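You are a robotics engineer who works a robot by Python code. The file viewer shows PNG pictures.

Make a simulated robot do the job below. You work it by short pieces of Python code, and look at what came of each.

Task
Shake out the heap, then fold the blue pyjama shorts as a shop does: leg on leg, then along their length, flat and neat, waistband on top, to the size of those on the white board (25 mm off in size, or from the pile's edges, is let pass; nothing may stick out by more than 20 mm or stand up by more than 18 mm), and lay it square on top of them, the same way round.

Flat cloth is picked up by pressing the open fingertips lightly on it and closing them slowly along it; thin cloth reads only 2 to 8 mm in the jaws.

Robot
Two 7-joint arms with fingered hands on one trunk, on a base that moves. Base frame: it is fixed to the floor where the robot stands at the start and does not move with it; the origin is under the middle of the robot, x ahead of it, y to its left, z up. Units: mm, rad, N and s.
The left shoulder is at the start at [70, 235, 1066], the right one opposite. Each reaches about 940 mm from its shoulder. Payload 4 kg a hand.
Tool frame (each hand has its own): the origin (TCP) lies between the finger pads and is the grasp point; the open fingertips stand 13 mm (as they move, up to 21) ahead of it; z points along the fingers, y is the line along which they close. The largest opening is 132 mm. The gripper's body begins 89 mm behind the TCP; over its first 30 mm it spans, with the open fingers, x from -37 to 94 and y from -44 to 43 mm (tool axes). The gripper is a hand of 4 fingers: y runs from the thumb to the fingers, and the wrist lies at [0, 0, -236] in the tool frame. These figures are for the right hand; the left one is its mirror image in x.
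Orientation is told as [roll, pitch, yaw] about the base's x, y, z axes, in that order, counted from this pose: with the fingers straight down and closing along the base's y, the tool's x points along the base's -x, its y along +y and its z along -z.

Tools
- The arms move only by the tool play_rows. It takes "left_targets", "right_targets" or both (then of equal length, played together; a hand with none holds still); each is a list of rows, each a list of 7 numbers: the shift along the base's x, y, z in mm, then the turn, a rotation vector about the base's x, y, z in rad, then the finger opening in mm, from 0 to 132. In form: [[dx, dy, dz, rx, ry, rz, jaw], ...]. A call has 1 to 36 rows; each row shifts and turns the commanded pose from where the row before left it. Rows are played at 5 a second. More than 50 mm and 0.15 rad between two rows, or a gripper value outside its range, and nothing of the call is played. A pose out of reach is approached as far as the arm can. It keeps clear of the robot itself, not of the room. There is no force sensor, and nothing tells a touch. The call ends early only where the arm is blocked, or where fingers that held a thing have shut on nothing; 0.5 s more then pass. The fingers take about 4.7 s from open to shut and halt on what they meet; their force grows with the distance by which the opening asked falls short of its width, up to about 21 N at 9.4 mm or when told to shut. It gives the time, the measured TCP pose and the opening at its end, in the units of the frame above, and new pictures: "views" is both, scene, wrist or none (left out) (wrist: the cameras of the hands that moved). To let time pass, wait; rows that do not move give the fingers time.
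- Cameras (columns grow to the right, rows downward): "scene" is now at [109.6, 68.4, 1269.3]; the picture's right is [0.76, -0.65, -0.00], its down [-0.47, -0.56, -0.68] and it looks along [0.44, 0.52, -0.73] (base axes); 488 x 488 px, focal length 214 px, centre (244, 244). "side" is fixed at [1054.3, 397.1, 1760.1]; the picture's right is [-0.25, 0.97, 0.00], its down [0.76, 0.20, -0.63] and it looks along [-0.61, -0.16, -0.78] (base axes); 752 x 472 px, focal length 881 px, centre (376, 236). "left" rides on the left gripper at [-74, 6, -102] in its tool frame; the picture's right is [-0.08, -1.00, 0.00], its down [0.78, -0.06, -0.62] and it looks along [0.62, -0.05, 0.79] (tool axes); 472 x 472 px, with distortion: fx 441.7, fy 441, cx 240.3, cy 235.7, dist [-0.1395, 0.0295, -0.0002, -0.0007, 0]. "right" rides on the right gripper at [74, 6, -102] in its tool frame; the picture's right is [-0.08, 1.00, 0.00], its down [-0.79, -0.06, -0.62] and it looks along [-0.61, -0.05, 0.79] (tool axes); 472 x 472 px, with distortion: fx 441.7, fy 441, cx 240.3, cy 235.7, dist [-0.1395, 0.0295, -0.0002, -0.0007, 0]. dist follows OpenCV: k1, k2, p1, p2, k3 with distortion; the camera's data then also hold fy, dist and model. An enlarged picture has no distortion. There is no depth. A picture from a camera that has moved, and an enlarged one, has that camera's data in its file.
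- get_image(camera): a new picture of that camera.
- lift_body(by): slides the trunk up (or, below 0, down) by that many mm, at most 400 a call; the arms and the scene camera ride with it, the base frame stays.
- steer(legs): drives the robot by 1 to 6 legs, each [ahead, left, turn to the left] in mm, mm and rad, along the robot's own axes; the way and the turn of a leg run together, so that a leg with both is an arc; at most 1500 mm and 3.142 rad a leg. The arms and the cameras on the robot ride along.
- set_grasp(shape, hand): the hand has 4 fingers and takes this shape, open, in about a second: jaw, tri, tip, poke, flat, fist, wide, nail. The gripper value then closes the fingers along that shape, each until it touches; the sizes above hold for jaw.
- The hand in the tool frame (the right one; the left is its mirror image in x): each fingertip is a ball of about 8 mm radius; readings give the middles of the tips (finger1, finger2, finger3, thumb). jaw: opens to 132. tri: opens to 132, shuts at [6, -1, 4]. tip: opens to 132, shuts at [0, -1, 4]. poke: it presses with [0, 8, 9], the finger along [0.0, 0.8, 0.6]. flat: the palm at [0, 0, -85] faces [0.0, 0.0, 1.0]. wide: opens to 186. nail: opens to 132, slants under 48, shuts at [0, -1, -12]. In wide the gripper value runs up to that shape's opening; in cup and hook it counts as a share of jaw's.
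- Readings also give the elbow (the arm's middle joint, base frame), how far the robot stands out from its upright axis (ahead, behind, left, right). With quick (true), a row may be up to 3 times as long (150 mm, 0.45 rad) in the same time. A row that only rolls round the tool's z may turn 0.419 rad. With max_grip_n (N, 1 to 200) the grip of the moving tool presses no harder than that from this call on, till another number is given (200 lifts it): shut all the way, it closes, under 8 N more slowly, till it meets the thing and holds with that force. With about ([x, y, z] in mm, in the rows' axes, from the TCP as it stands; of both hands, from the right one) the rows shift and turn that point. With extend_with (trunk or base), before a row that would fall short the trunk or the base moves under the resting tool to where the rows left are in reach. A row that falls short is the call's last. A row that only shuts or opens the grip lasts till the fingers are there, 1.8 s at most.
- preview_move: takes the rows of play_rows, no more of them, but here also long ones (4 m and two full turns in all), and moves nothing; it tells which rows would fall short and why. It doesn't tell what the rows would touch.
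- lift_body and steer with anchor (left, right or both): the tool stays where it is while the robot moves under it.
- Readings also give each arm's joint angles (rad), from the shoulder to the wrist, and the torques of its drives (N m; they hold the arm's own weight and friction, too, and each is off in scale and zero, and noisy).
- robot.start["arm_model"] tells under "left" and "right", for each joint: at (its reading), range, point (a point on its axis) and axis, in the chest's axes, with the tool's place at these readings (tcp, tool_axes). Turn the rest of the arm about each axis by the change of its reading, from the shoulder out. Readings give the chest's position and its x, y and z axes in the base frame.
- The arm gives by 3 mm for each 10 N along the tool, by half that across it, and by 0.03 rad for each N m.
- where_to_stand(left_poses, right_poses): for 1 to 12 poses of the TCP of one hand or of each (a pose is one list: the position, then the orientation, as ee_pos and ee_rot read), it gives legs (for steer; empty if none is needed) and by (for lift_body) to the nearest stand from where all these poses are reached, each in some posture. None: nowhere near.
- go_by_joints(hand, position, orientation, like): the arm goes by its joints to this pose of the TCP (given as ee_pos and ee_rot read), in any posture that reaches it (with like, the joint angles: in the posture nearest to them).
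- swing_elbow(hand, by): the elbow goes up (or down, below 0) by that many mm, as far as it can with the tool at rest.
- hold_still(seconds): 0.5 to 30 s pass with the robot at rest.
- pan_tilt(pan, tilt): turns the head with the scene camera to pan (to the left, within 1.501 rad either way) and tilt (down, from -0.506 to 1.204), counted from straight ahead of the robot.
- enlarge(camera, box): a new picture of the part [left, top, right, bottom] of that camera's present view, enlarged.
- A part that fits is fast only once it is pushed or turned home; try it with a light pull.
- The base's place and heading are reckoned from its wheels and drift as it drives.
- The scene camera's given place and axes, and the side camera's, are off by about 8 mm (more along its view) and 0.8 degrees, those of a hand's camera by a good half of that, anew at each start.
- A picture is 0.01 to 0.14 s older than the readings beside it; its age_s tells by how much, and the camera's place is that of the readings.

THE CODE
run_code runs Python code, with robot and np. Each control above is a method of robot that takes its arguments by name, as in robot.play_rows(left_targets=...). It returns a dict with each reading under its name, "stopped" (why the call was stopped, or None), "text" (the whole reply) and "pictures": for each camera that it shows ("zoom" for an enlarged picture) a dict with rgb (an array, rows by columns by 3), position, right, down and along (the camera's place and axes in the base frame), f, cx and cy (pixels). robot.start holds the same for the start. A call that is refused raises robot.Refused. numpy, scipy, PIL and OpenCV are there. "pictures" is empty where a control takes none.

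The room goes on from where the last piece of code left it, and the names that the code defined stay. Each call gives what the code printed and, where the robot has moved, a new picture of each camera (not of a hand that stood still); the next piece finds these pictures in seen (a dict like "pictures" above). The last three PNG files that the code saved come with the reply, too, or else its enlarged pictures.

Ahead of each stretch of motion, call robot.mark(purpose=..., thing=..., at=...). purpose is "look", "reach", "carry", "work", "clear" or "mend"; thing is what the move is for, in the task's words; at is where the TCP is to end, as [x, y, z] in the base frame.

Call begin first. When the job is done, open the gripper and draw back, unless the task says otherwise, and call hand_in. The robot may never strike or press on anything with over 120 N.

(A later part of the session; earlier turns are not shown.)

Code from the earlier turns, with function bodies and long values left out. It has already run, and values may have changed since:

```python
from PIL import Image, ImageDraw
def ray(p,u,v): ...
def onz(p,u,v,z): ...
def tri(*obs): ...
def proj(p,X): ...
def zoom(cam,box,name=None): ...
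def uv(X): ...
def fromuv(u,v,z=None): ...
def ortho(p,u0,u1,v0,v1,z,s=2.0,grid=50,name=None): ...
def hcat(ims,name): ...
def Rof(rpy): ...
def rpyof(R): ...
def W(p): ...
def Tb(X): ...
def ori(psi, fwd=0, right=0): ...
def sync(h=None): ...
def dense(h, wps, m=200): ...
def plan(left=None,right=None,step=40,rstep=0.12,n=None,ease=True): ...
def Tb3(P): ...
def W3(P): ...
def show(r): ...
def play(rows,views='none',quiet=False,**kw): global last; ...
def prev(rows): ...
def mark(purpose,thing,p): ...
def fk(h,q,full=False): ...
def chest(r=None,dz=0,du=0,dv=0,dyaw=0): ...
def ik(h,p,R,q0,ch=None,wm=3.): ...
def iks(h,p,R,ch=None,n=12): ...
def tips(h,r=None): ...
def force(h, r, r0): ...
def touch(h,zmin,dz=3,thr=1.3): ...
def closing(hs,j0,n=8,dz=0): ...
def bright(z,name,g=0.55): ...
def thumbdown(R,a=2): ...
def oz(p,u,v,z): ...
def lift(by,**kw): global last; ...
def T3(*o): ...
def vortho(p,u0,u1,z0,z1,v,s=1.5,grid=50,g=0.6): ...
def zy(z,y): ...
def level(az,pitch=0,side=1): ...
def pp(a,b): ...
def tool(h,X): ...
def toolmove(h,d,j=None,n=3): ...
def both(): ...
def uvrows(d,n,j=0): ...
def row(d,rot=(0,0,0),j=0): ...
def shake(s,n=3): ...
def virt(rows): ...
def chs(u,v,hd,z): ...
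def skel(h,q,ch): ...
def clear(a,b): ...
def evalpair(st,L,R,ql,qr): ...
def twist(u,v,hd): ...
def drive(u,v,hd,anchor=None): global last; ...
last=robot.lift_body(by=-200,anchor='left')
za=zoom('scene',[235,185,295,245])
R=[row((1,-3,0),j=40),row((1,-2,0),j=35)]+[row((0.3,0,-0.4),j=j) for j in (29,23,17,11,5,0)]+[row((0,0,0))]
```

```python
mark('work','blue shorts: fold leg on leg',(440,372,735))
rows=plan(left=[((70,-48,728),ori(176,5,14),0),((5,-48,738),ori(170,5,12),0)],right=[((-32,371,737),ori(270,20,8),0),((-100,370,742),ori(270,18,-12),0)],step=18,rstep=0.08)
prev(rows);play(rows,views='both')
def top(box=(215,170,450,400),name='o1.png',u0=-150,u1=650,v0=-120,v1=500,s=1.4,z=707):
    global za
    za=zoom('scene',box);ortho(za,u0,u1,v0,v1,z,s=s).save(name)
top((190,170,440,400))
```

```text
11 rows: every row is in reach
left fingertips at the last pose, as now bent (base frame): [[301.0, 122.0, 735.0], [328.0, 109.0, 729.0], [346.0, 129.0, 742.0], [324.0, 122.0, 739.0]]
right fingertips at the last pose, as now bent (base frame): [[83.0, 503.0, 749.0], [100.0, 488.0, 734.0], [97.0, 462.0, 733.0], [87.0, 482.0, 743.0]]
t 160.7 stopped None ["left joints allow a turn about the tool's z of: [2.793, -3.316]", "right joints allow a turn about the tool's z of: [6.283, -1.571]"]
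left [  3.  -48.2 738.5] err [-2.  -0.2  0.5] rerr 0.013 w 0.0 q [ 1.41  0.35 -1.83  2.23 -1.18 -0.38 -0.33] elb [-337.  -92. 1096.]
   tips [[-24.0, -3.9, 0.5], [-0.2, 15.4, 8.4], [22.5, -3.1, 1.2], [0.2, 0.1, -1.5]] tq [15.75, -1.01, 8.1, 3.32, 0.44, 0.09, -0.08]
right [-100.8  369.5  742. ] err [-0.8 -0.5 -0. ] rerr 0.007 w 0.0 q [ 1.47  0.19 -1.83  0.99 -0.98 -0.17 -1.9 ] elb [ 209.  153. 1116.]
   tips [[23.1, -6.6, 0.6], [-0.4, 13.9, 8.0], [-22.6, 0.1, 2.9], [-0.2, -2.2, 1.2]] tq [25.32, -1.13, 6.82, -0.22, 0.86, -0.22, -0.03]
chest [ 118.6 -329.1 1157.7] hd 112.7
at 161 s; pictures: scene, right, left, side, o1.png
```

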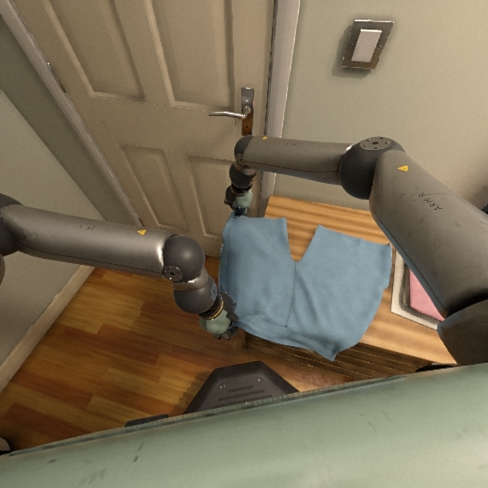

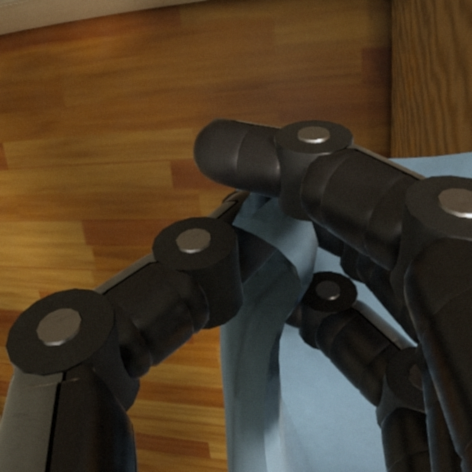

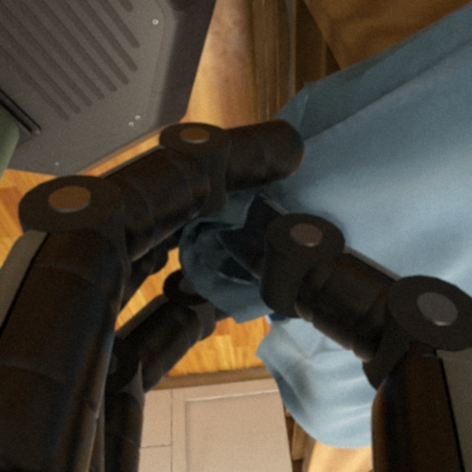

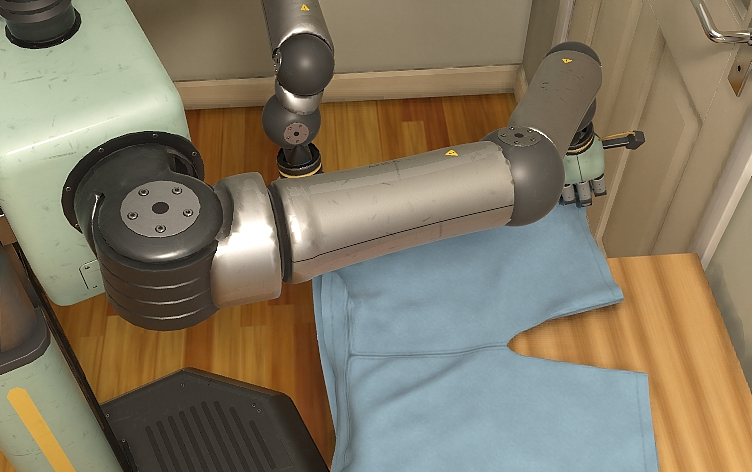

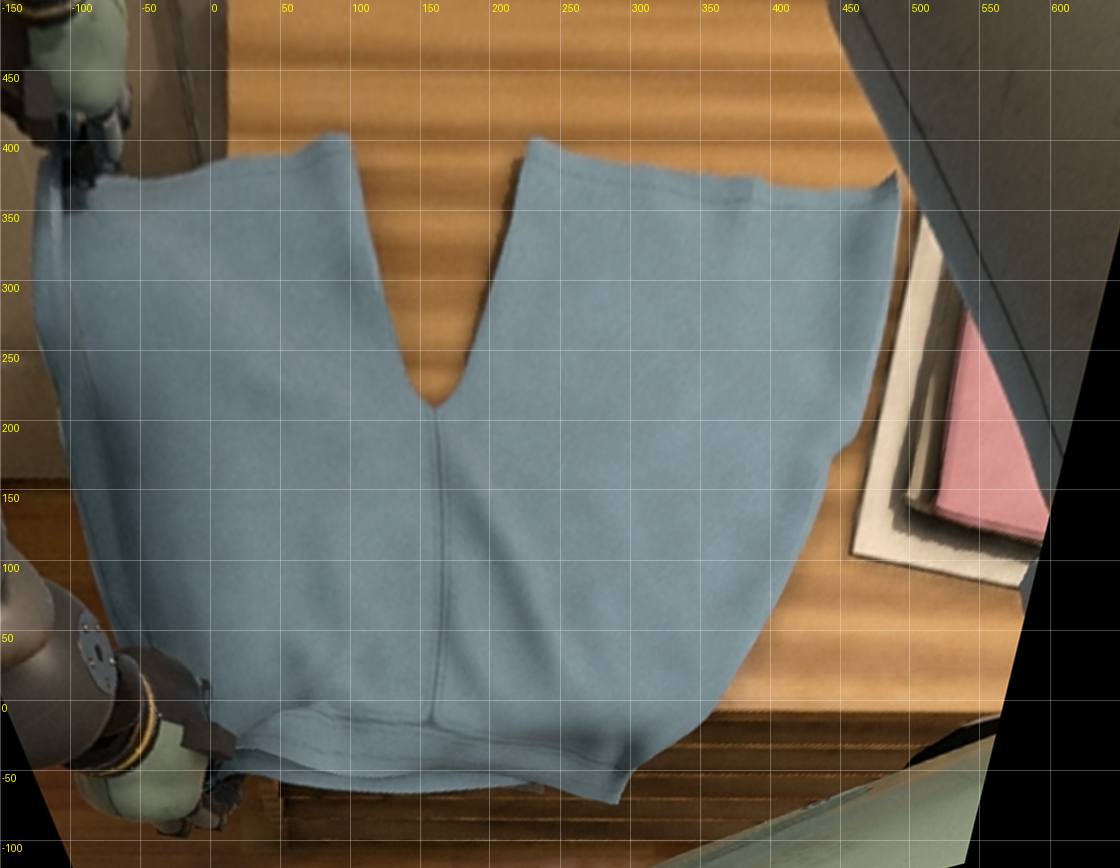

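```python
bright(zoom('scene',[280,300,380,380]),'z1.png',0.7)
bright(zoom('scene',[340,225,420,320]),'z2.png',0.7)
bright(zoom('left',[230,280,420,472]),'z3.png',0.7)
```

```text
at 161 s; pictures: z1.png, z2.png, z3.png
```

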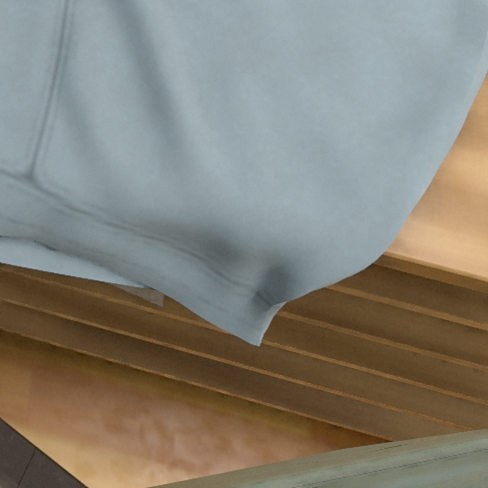

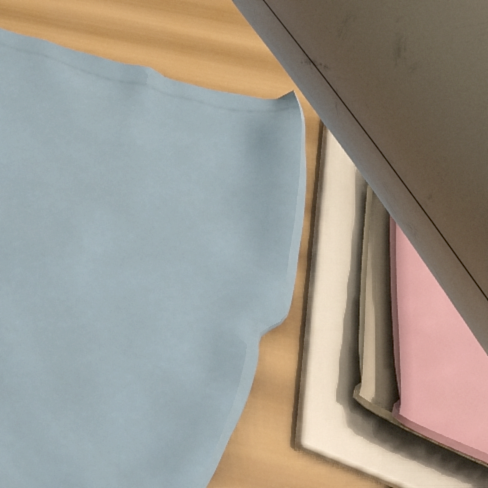

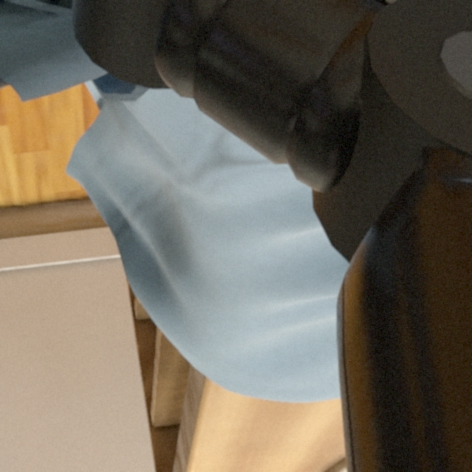

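```python
rows=plan(left=[((32,-48,788),ori(150,5,12),0),((72,-48,824),ori(120,5,12),0)],right=[((-40,368,865),ori(270,15,-10),0),((72,362,960),ori(270,8,-5),0)],step=32,rstep=0.11)
prev(rows);play(rows,quiet=True)
drive(300,-338,112)
za=zoom('scene',[110,130,400,400]);bright(za,'z1.png',0.7)
```

```text
11 rows: every row is in reach
left fingertips at the last pose, as now bent (base frame): [[373.0, 162.0, 824.0], [380.0, 134.0, 813.0], [407.0, 131.0, 825.0], [387.0, 144.0, 825.0]]
right fingertips at the last pose, as now bent (base frame): [[243.0, 551.0, 963.0], [268.0, 537.0, 951.0], [263.0, 510.0, 954.0], [254.0, 531.0, 959.0]]
leg [-6.96020e+01 -1.64685e+02 -1.30000e-02]
t 166.3 stopped None []
left [252.4 -47.8 824.7] err [0. 0. 0.] rerr 0.0 w 0.0 q [ 1.68  0.11 -1.76  2.29 -1.19 -0.17 -0.85] elb [ -83.  -40. 1191.]
   tips [[-24.0, -3.9, 0.5], [-0.2, 15.4, 8.4], [22.8, -3.8, 0.8], [0.2, 0.1, -1.5]] tq [16.05, 0.58, 8.18, 1.45, 0.44, -0.07, -0.08]
right [260.1 361.3 959. ] err [0. 0. 0.] rerr 0.0 w 0.0 q [ 2.05  0.51 -2.06  1.38 -1.27  0.34 -1.88] elb [ 518.  140. 1291.]
   tips [[22.4, -5.7, 0.2], [-0.4, 13.9, 8.0], [-23.3, -1.5, 2.0], [-0.2, -2.2, 1.2]] tq [22.56, -2.37, 7.24, -2.79, 0.31, -0.17, 0.02]
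chest [ 298.3 -330.2 1157.9] hd 112.1
base [ 296. -336.]
at 166 s; pictures: scene, right, left, side, z1.png
```

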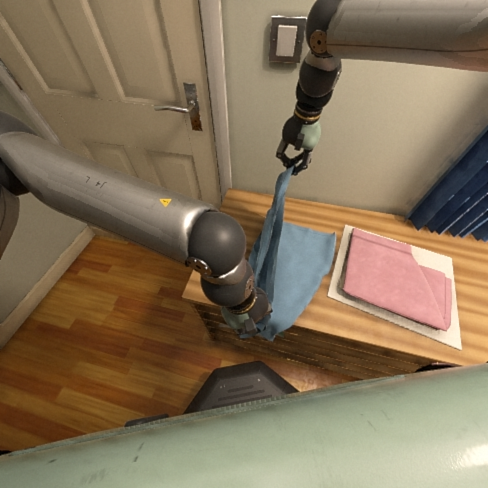

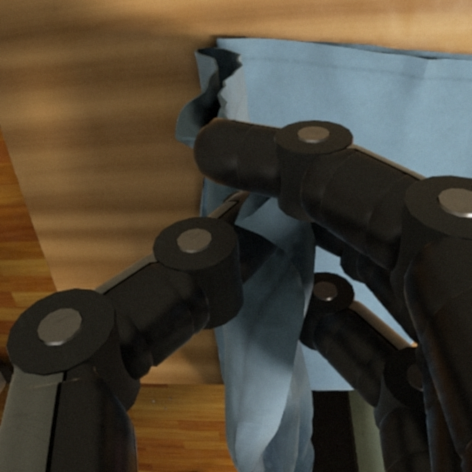

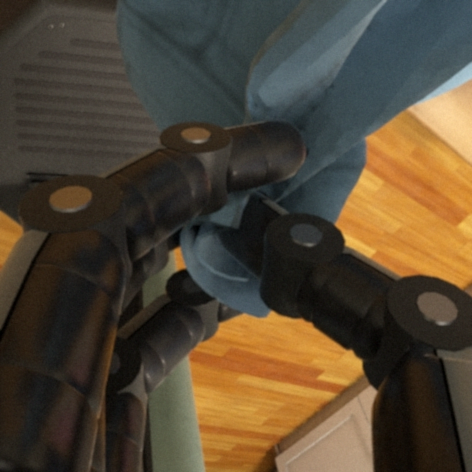

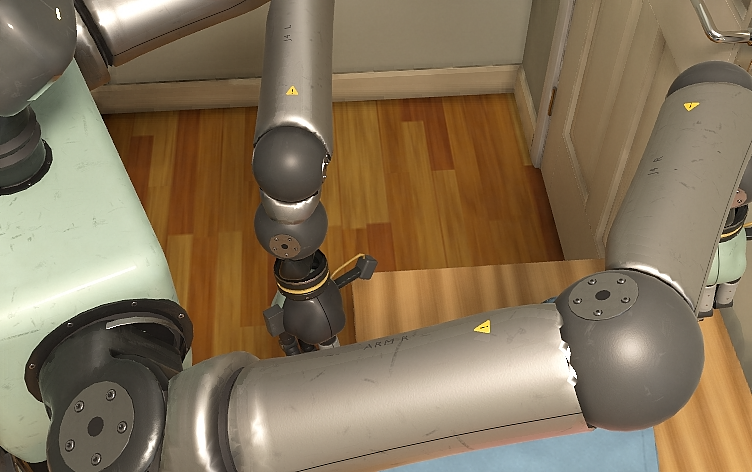

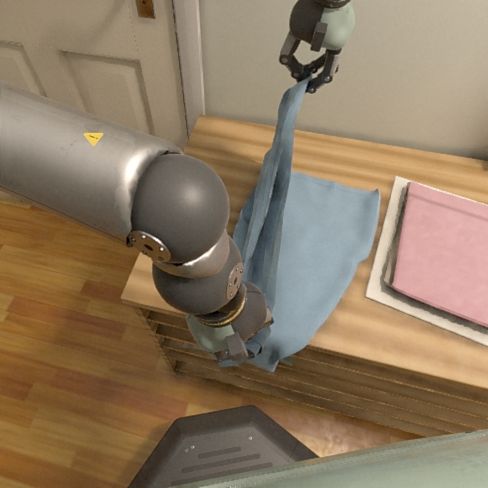

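```python
rows=plan(left=[((285,-48,790),ori(85,8,8),0),((308,-48,745),ori(55,10,5),0)],right=[((365,356,885),ori(270,4,-14),0),((446,352,775),ori(270,0,-25),0)],step=28,rstep=0.11)
prev(rows);play(rows,views='both')
top((180,170,400,380),u0=50,u1=650)
bright(za,'z1.png',0.7)
```

```text
13 rows: every row is in reach
left fingertips at the last pose, as now bent (base frame): [[623.0, 242.0, 748.0], [599.0, 227.0, 737.0], [611.0, 199.0, 739.0], [613.0, 221.0, 746.0]]
right fingertips at the last pose, as now bent (base frame): [[600.0, 663.0, 778.0], [622.0, 646.0, 762.0], [619.0, 621.0, 774.0], [611.0, 643.0, 775.0]]
t 171.6 stopped None ["left joints allow a turn about the tool's z of: [1.222, -4.887]", "right joints allow a turn about the tool's z of: [5.585, -0.873]"]
left [308.5 -47.7 744.6] err [ 0.5  0.3 -0.4] rerr 0.004 w 0.0 q [ 1.64 -0.26 -1.98  2.08 -1.14 -0.34 -1.84] elb [  41.  -10. 1170.]
   tips [[-23.1, -4.5, 0.9], [-0.2, 15.4, 8.4], [22.9, -5.4, 0.8], [-0.6, 0.7, -1.2]] tq [14.18, 0.78, 8.35, 1.95, 0.1, -0.17, -0.06]
right [446.  351.3 775. ] err [-0.  -0.7  0. ] rerr 0.005 w 0.0 q [ 1.75  1.08 -2.16  1.44 -0.83  0.44 -2.3 ] elb [ 694.  101. 1175.]
   tips [[22.4, -5.7, 0.2], [-0.4, 13.9, 8.0], [-23.2, -3.6, 1.2], [-0.2, -2.2, 1.2]] tq [17.87, -2.5, 8.34, -0.11, 0.56, 0.24, 0.09]
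chest [ 300.1 -330.2 1158.6] hd 112.2
at 172 s; pictures: scene, right, left, side, o1.png, z1.png
```

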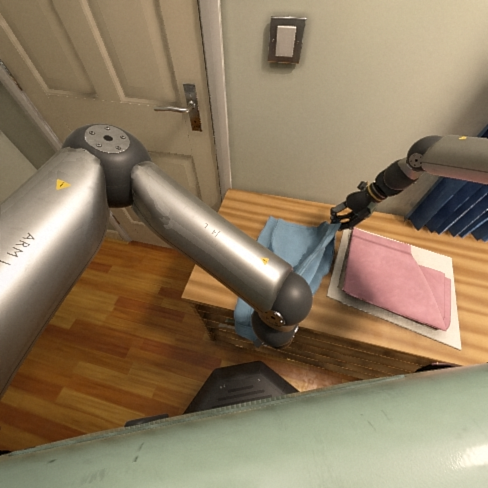

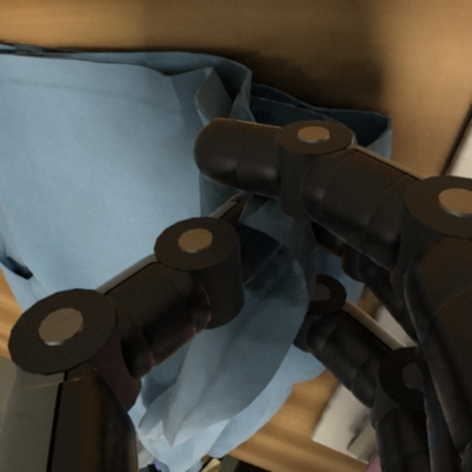

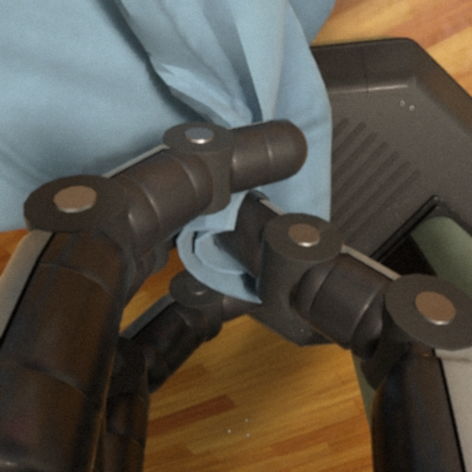

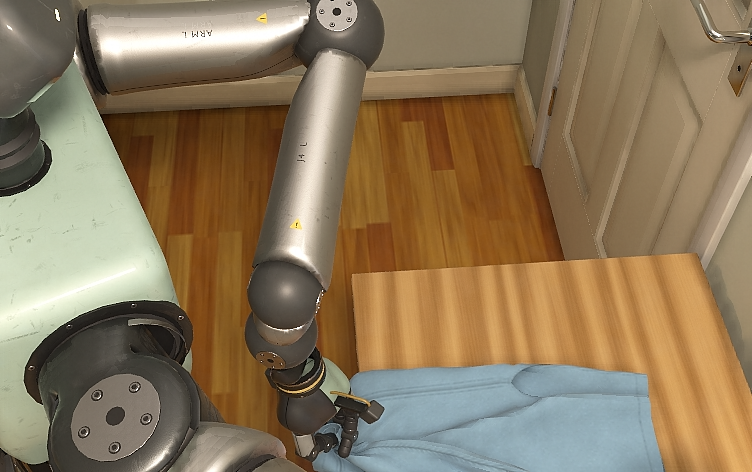

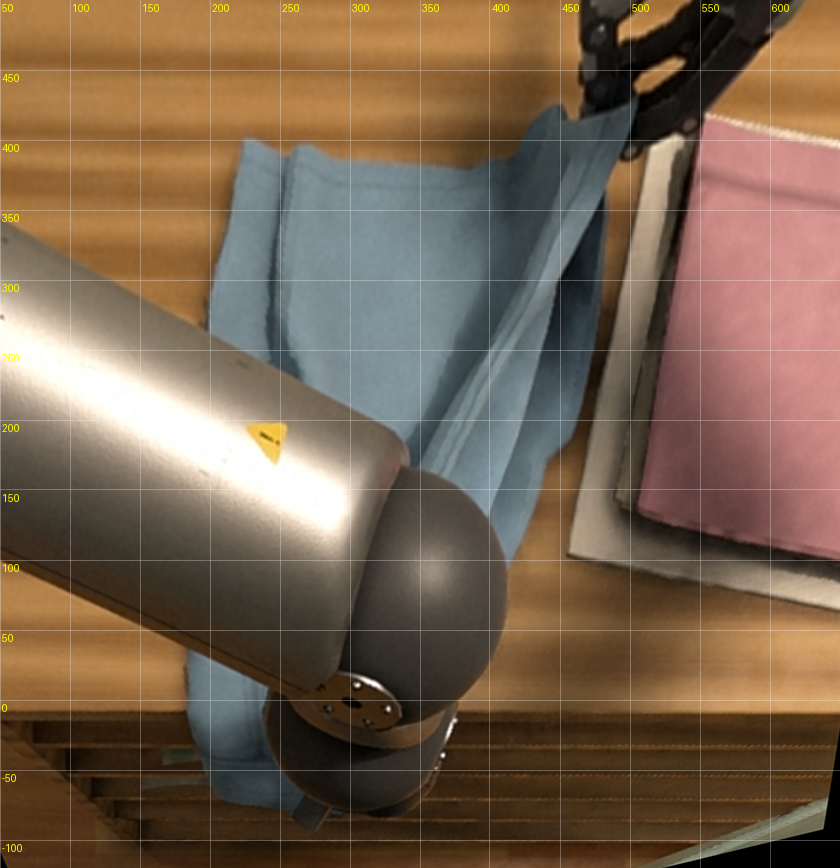

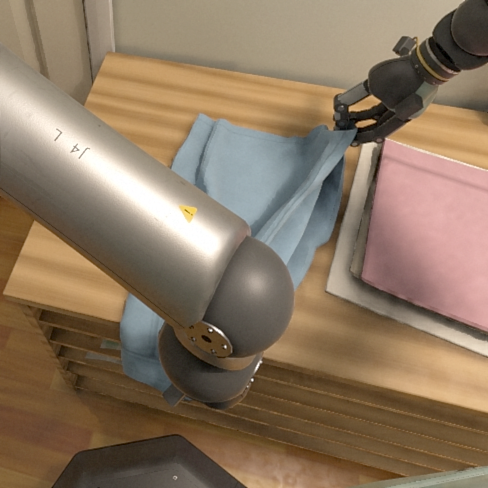

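```python
zb=zoom('side',[290,330,680,472]);ortho(zb,100,400,-120,450,715,s=1.6).save('o1.png');bright(zb,'z1.png',0.8)
hcat([Image.fromarray((255*(last['pictures'][k]['rgb']/255.)**0.6).astype(np.uint8)).resize((708,708),Image.BICUBIC) for k in('left','right')],'o2.png')
```

```text
at 172 s; pictures: o1.png, z1.png, o2.png
```

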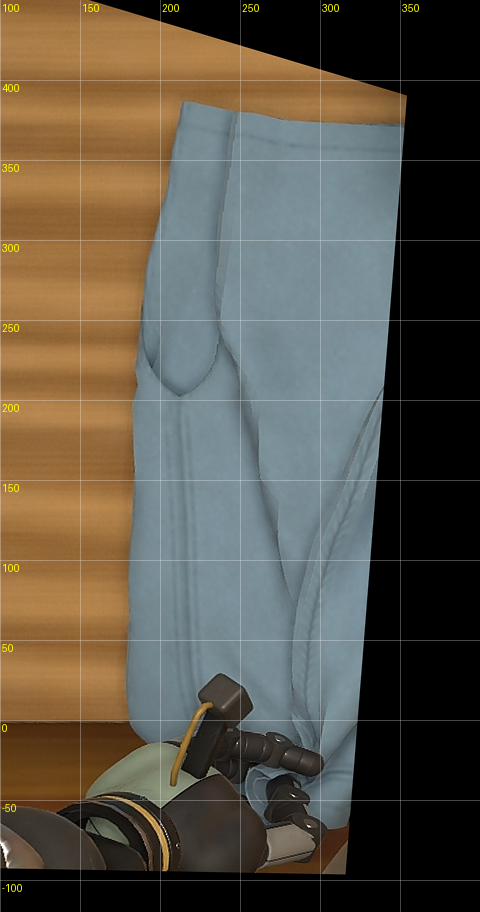

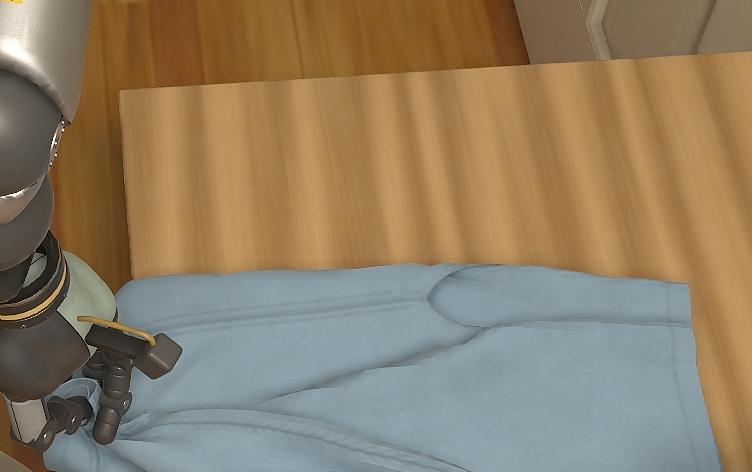

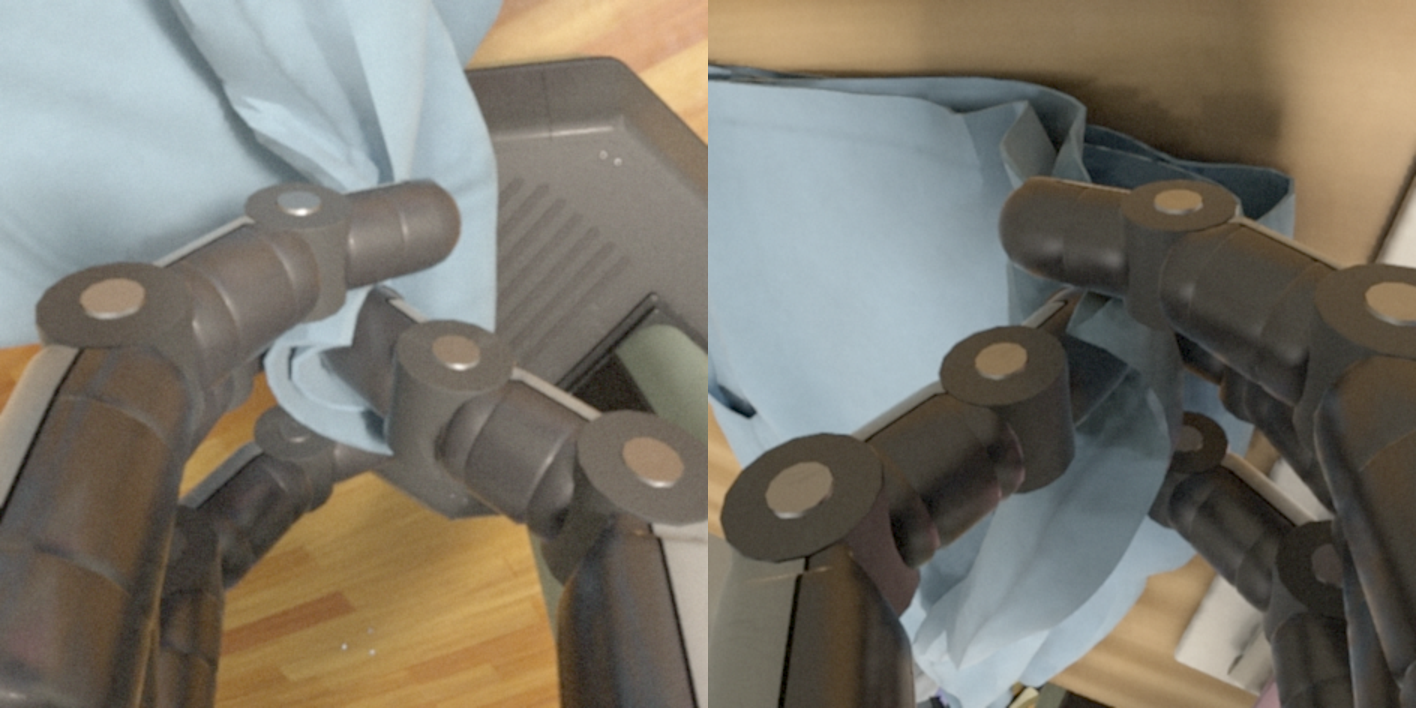

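```python
mark('mend','blue shorts: lay the left leg again on the right',(445,352,735))
rows=plan(left=[((255,-48,800),ori(70,10,8),0),((165,-48,830),ori(90,10,10),0),((92,-48,815),ori(105,10,10),0)],right=[((330,356,890),ori(270,5,-22),0),((175,362,958),ori(270,12,-18),0),((85,366,942),ori(270,16,-15),0)],step=40,rstep=0.12)
prev(rows);play(rows,views='both')
za=zoom('scene',[130,130,380,380]);bright(za,'z1.png',0.7)
```

```text
13 rows: every row is in reach
left fingertips at the last pose, as now bent (base frame): [[400.0, 173.0, 818.0], [397.0, 145.0, 804.0], [426.0, 136.0, 812.0], [408.0, 150.0, 815.0]]
right fingertips at the last pose, as now bent (base frame): [[256.0, 559.0, 950.0], [277.0, 545.0, 931.0], [269.0, 517.0, 936.0], [265.0, 539.0, 942.0]]
t 176.2 stopped None ["left joints allow a turn about the tool's z of: [1.396, -4.538]", "right joints allow a turn about the tool's z of: [4.887, -1.571]"]
left [ 92.2 -47.2 814.9] err [ 0.2  0.8 -0.1] rerr 0.006 w 0.0 q [ 1.74  0.64 -1.93  2.47 -1.09 -0.26 -1.5 ] elb [-226. -156. 1200.]
   tips [[-23.1, -4.5, 0.9], [0.2, 16.1, 8.0], [23.2, -5.3, 0.2], [-0.6, 0.7, -1.2]] tq [14.77, -1.46, 7.28, 1.75, 0.38, 0.15, -0.11]
right [ 83.6 365.2 942. ] err [-1.4 -0.8  0. ] rerr 0.002 w 0.0 q [ 1.91  0.24 -1.97  1.19 -1.08  0.19 -1.69] elb [ 416.  143. 1262.]
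   tips [[22.4, -5.7, 0.2], [-0.4, 13.9, 8.0], [-23.2, -3.6, 1.2], [-0.2, -2.2, 1.2]] tq [25.06, 1.15, 7.52, -2.84, 0.77, -0.44, 0.03]
chest [ 297.  -330.4 1159.1] hd 112.2
at 176 s; pictures: scene, right, left, side, z1.png
```

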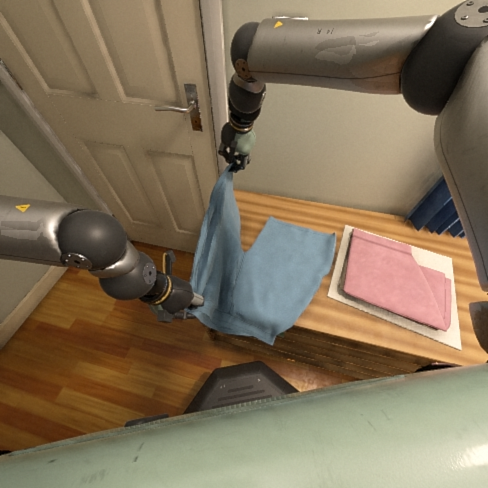

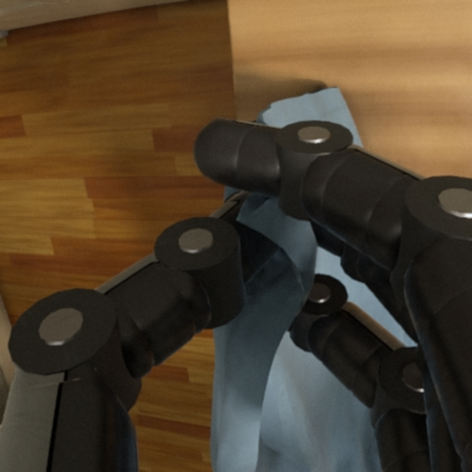

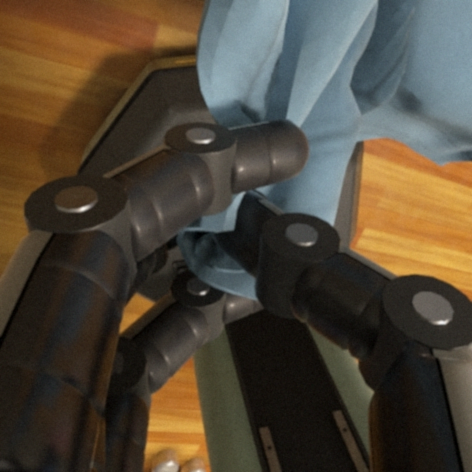

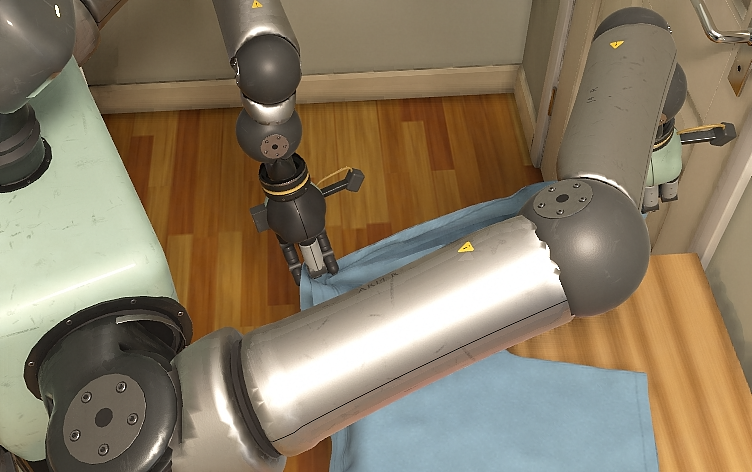

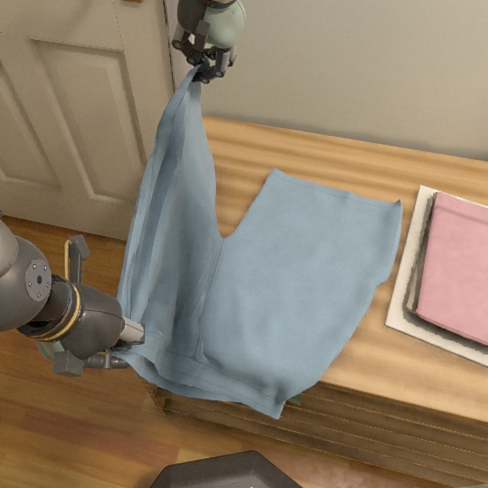

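```python
top((170,170,400,380),u0=50,u1=650,s=1.1,name='o0.png')
rows=plan(left=[((160,-48,822),ori(80,10,8),0),((225,-48,785),ori(55,12,5),0)],right=[((170,362,940),ori(270,10,-22),0),((285,357,862),ori(270,5,-30),0)],step=28,rstep=0.11)
prev(rows);play(rows,views='both')
za=zoom('scene',[170,150,400,380]);bright(za,'z1.png',0.7)
zb=zoom('side',[290,250,700,472]);bright(zb,'z2.png',0.8)
```

```text
11 rows: every row is in reach
left fingertips at the last pose, as now bent (base frame): [[546.0, 215.0, 788.0], [519.0, 200.0, 778.0], [533.0, 172.0, 779.0], [534.0, 195.0, 786.0]]
right fingertips at the last pose, as now bent (base frame): [[448.0, 616.0, 867.0], [467.0, 599.0, 848.0], [462.0, 572.0, 862.0], [457.0, 595.0, 862.0]]
t 179.8 stopped None ["left joints allow a turn about the tool's z of: [1.222, -4.887]", "right joints allow a turn about the tool's z of: [5.236, -1.222]"]
left [226.2 -47.5 784.8] err [ 1.2  0.5 -0.2] rerr 0.004 w 0.0 q [ 1.73 -0.   -1.94  2.32 -1.17 -0.35 -1.86] elb [ -47.  -28. 1202.]
   tips [[-22.6, -6.7, 1.5], [0.0, 15.9, 8.9], [23.6, -5.8, -0.5], [-0.1, 2.1, -1.3]] tq [15.1, 0.25, 7.79, 1.23, 0.09, -0.15, -0.13]
right [284.6 356.4 862.6] err [-0.4 -0.6  0.6] rerr 0.001 w 0.0 q [ 1.8   0.92 -1.99  1.58 -0.82  0.3  -1.97] elb [ 644.  129. 1197.]
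   tips [[22.4, -5.7, 0.2], [-0.4, 13.9, 8.0], [-23.2, -3.6, 1.2], [-0.2, -2.2, 1.2]] tq [19.54, -2.8, 9.45, -0.36, 1.01, 0.18, 0.02]
chest [ 299.  -330.5 1156.7] hd 112.2
at 180 s; pictures: scene, right, left, side, o0.png, z1.png, z2.png
```

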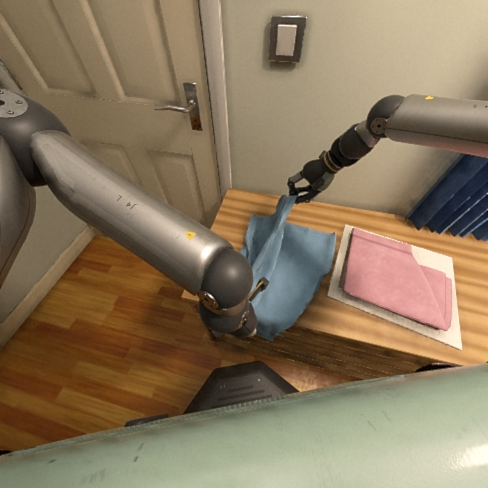

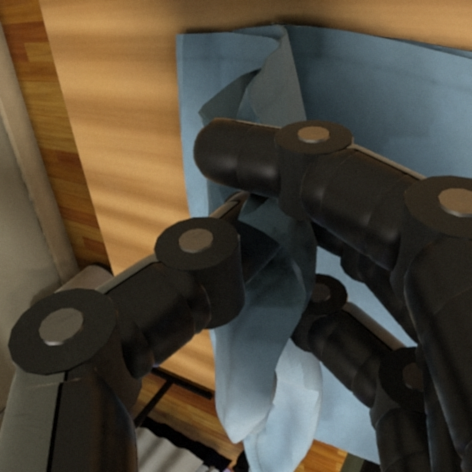

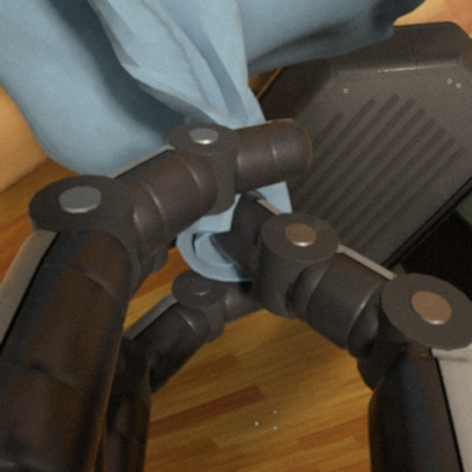

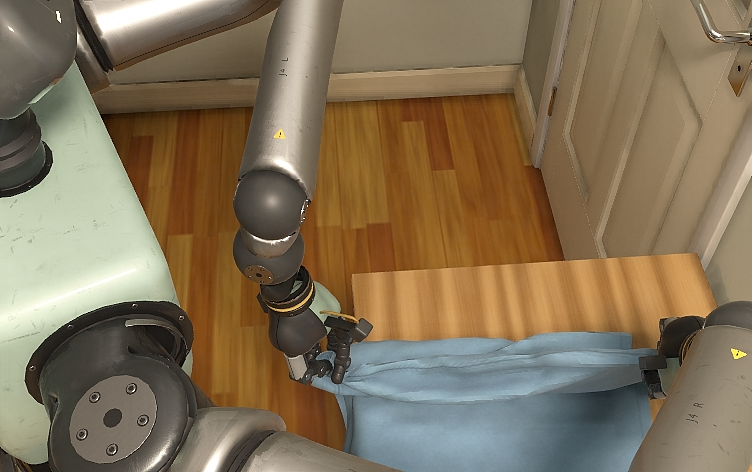

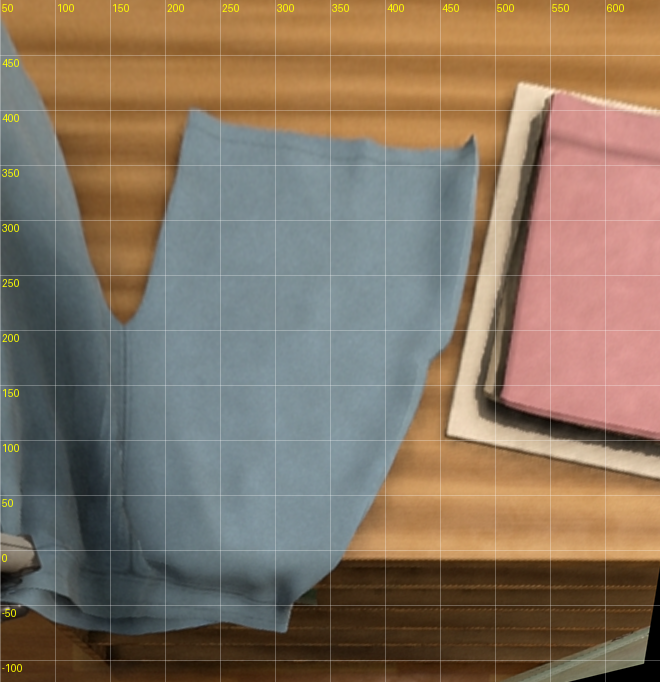

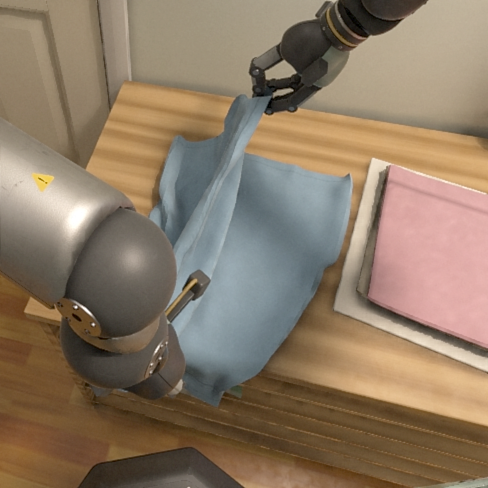

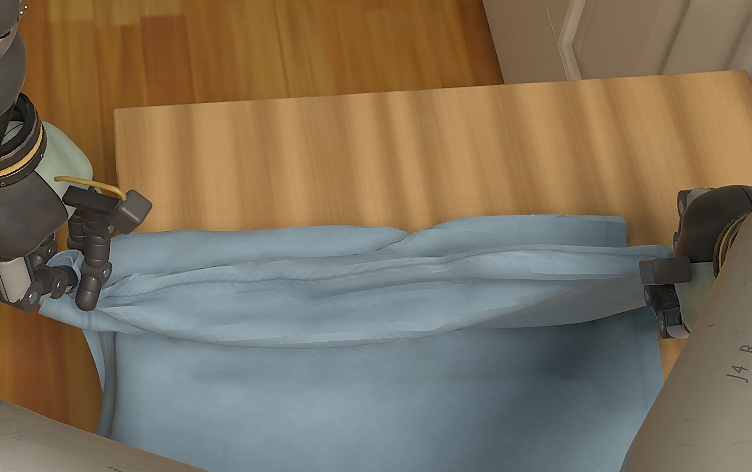

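```python
rows=plan(left=[((265,-50,755),ori(42,14,0),0),((292,-54,738),ori(30,16,-4),0)],right=[((372,354,790),ori(270,2,-36),0),((440,352,745),ori(270,0,-42),0)],step=24,rstep=0.1)
prev(rows);play(rows,views='both')
top((180,170,400,380),u0=50,u1=650,s=1.2,name='o0.png')
zb=zoom('side',[290,290,680,472]);ortho(zb,100,400,-120,450,715,s=1.3).save('o1.png');bright(zb,'z1.png',0.8)
```

```text
10 rows: every row is in reach
left fingertips at the last pose, as now bent (base frame): [[619.0, 224.0, 737.0], [587.0, 223.0, 733.0], [589.0, 190.0, 734.0], [599.0, 212.0, 739.0]]
right fingertips at the last pose, as now bent (base frame): [[596.0, 662.0, 749.0], [612.0, 643.0, 730.0], [612.0, 619.0, 747.0], [606.0, 641.0, 746.0]]
t 183.7 stopped None ["left joints allow a turn about the tool's z of: [0.873, -5.061]", "right joints allow a turn about the tool's z of: [5.934, -0.873]"]
left [292.9 -53.  737.5] err [ 0.9  1.  -0.5] rerr 0.005 w 0.0 q [ 1.55 -0.39 -1.97  2.05 -1.42 -0.42 -2.12] elb [  85.  -12. 1140.]
   tips [[-22.6, -6.7, 1.5], [0.0, 15.9, 8.9], [23.4, -6.3, 0.4], [-0.1, 2.1, -1.3]] tq [13.23, -1.24, 8.15, 2.04, -0.33, -0.22, -0.07]
right [440.4 351.2 744.1] err [ 0.4 -0.8 -0.9] rerr 0.007 w 0.0 q [ 1.5   1.15 -2.06  1.33 -0.52  0.67 -2.34] elb [ 710.   88. 1133.]
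   tips [[23.0, -6.6, 0.1], [-0.4, 13.9, 8.0], [-23.2, -3.6, 1.2], [-0.2, -2.2, 1.2]] tq [16.65, 0.81, 8.27, 0.01, 0.87, 0.37, 0.01]
chest [ 300.3 -330.4 1158.7] hd 112.2
at 184 s; pictures: scene, right, left, side, o0.png, o1.png, z1.png
```

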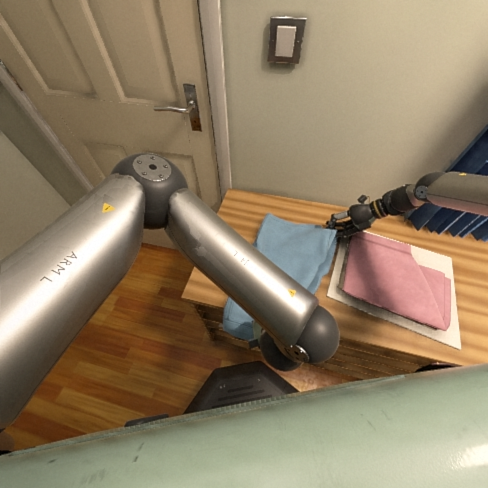

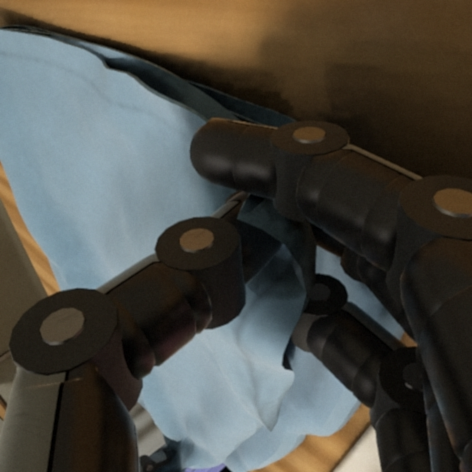

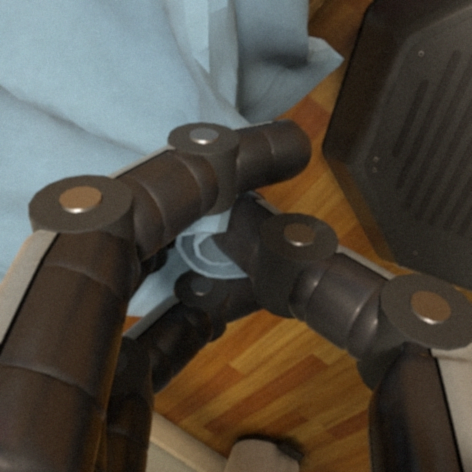

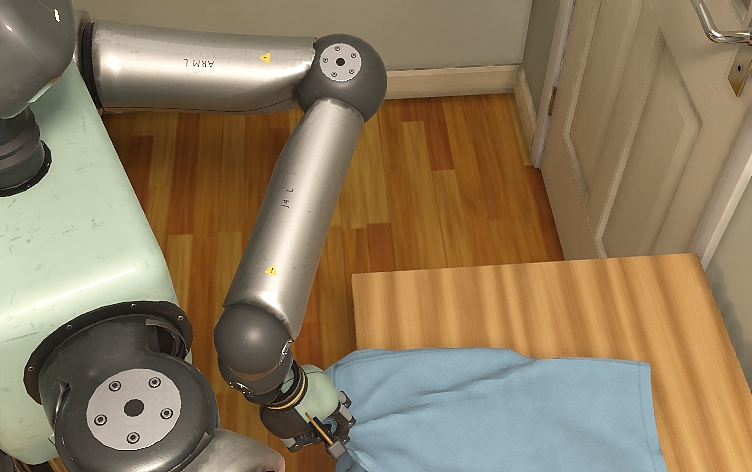

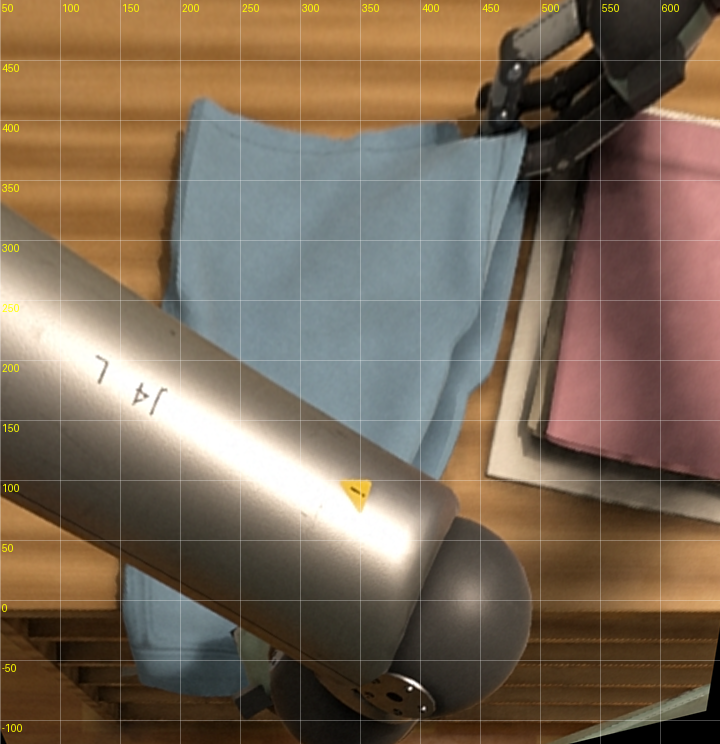

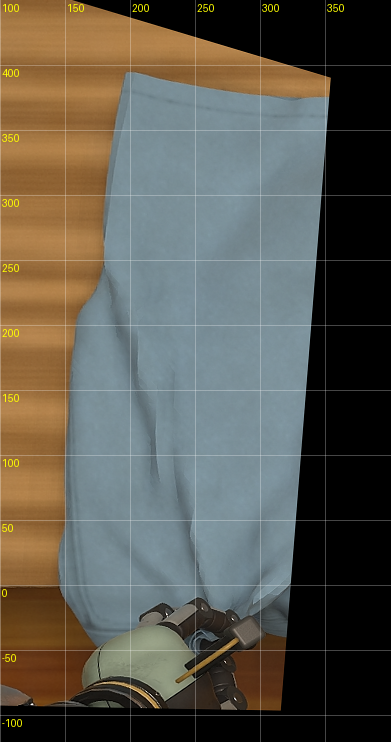

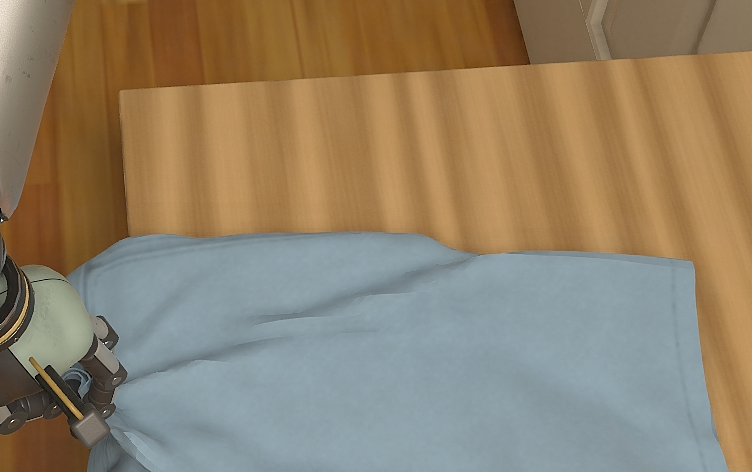

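```python
mark('work','blue shorts: fold leg on leg',(457,347,738))
rows=plan(left=[((306,-57,730),ori(30,14,-2),0)],right=[((458,347,738),ori(270,0,-42),0)],n=3)
prev(rows);play(rows,views='both')
top((180,170,400,380),u0=50,u1=650,s=1.2,name='o0.png')
zb=zoom('side',[290,290,680,472]);ortho(zb,100,400,-120,450,715,s=1.3).save('o1.png');bright(zoom('scene',[280,190,370,280]),'z1.png',0.7)
```

```text
3 rows: every row is in reach
left fingertips at the last pose, as now bent (base frame): [[634.0, 226.0, 729.0], [601.0, 225.0, 724.0], [603.0, 192.0, 725.0], [613.0, 213.0, 731.0]]
right fingertips at the last pose, as now bent (base frame): [[614.0, 663.0, 743.0], [631.0, 644.0, 723.0], [630.0, 620.0, 740.0], [624.0, 642.0, 739.0]]
t 184.7 stopped None ["left joints allow a turn about the tool's z of: [0.698, -5.061]", "right joints allow a turn about the tool's z of: [5.934, -0.873]"]
left [306.  -56.5 729.5] err [-0.   0.5 -0.5] rerr 0.006 w 0.0 q [ 1.59 -0.4  -2.    2.02 -1.3  -0.38 -2.15] elb [  89.  -12. 1151.]
   tips [[-22.6, -6.7, 1.5], [0.0, 15.9, 8.9], [23.4, -6.3, 0.4], [-0.1, 2.1, -1.3]] tq [12.63, -0.78, 7.87, 1.26, -0.18, -0.34, -0.09]
right [457.7 347.3 738.4] err [-0.3  0.3  0.4] rerr 0.007 w 0.0 q [ 1.52  1.17 -2.11  1.32 -0.48  0.69 -2.35] elb [ 716.   84. 1134.]
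   tips [[23.0, -6.6, 0.1], [-0.4, 13.9, 8.0], [-23.2, -3.6, 1.2], [-0.2, -2.2, 1.2]] tq [15.55, 0.2, 7.12, -0.4, 0.78, 0.37, -0.01]
chest [ 300.1 -330.6 1159. ] hd 112.2
at 185 s; pictures: scene, right, left, side, o0.png, o1.png, z1.png
```

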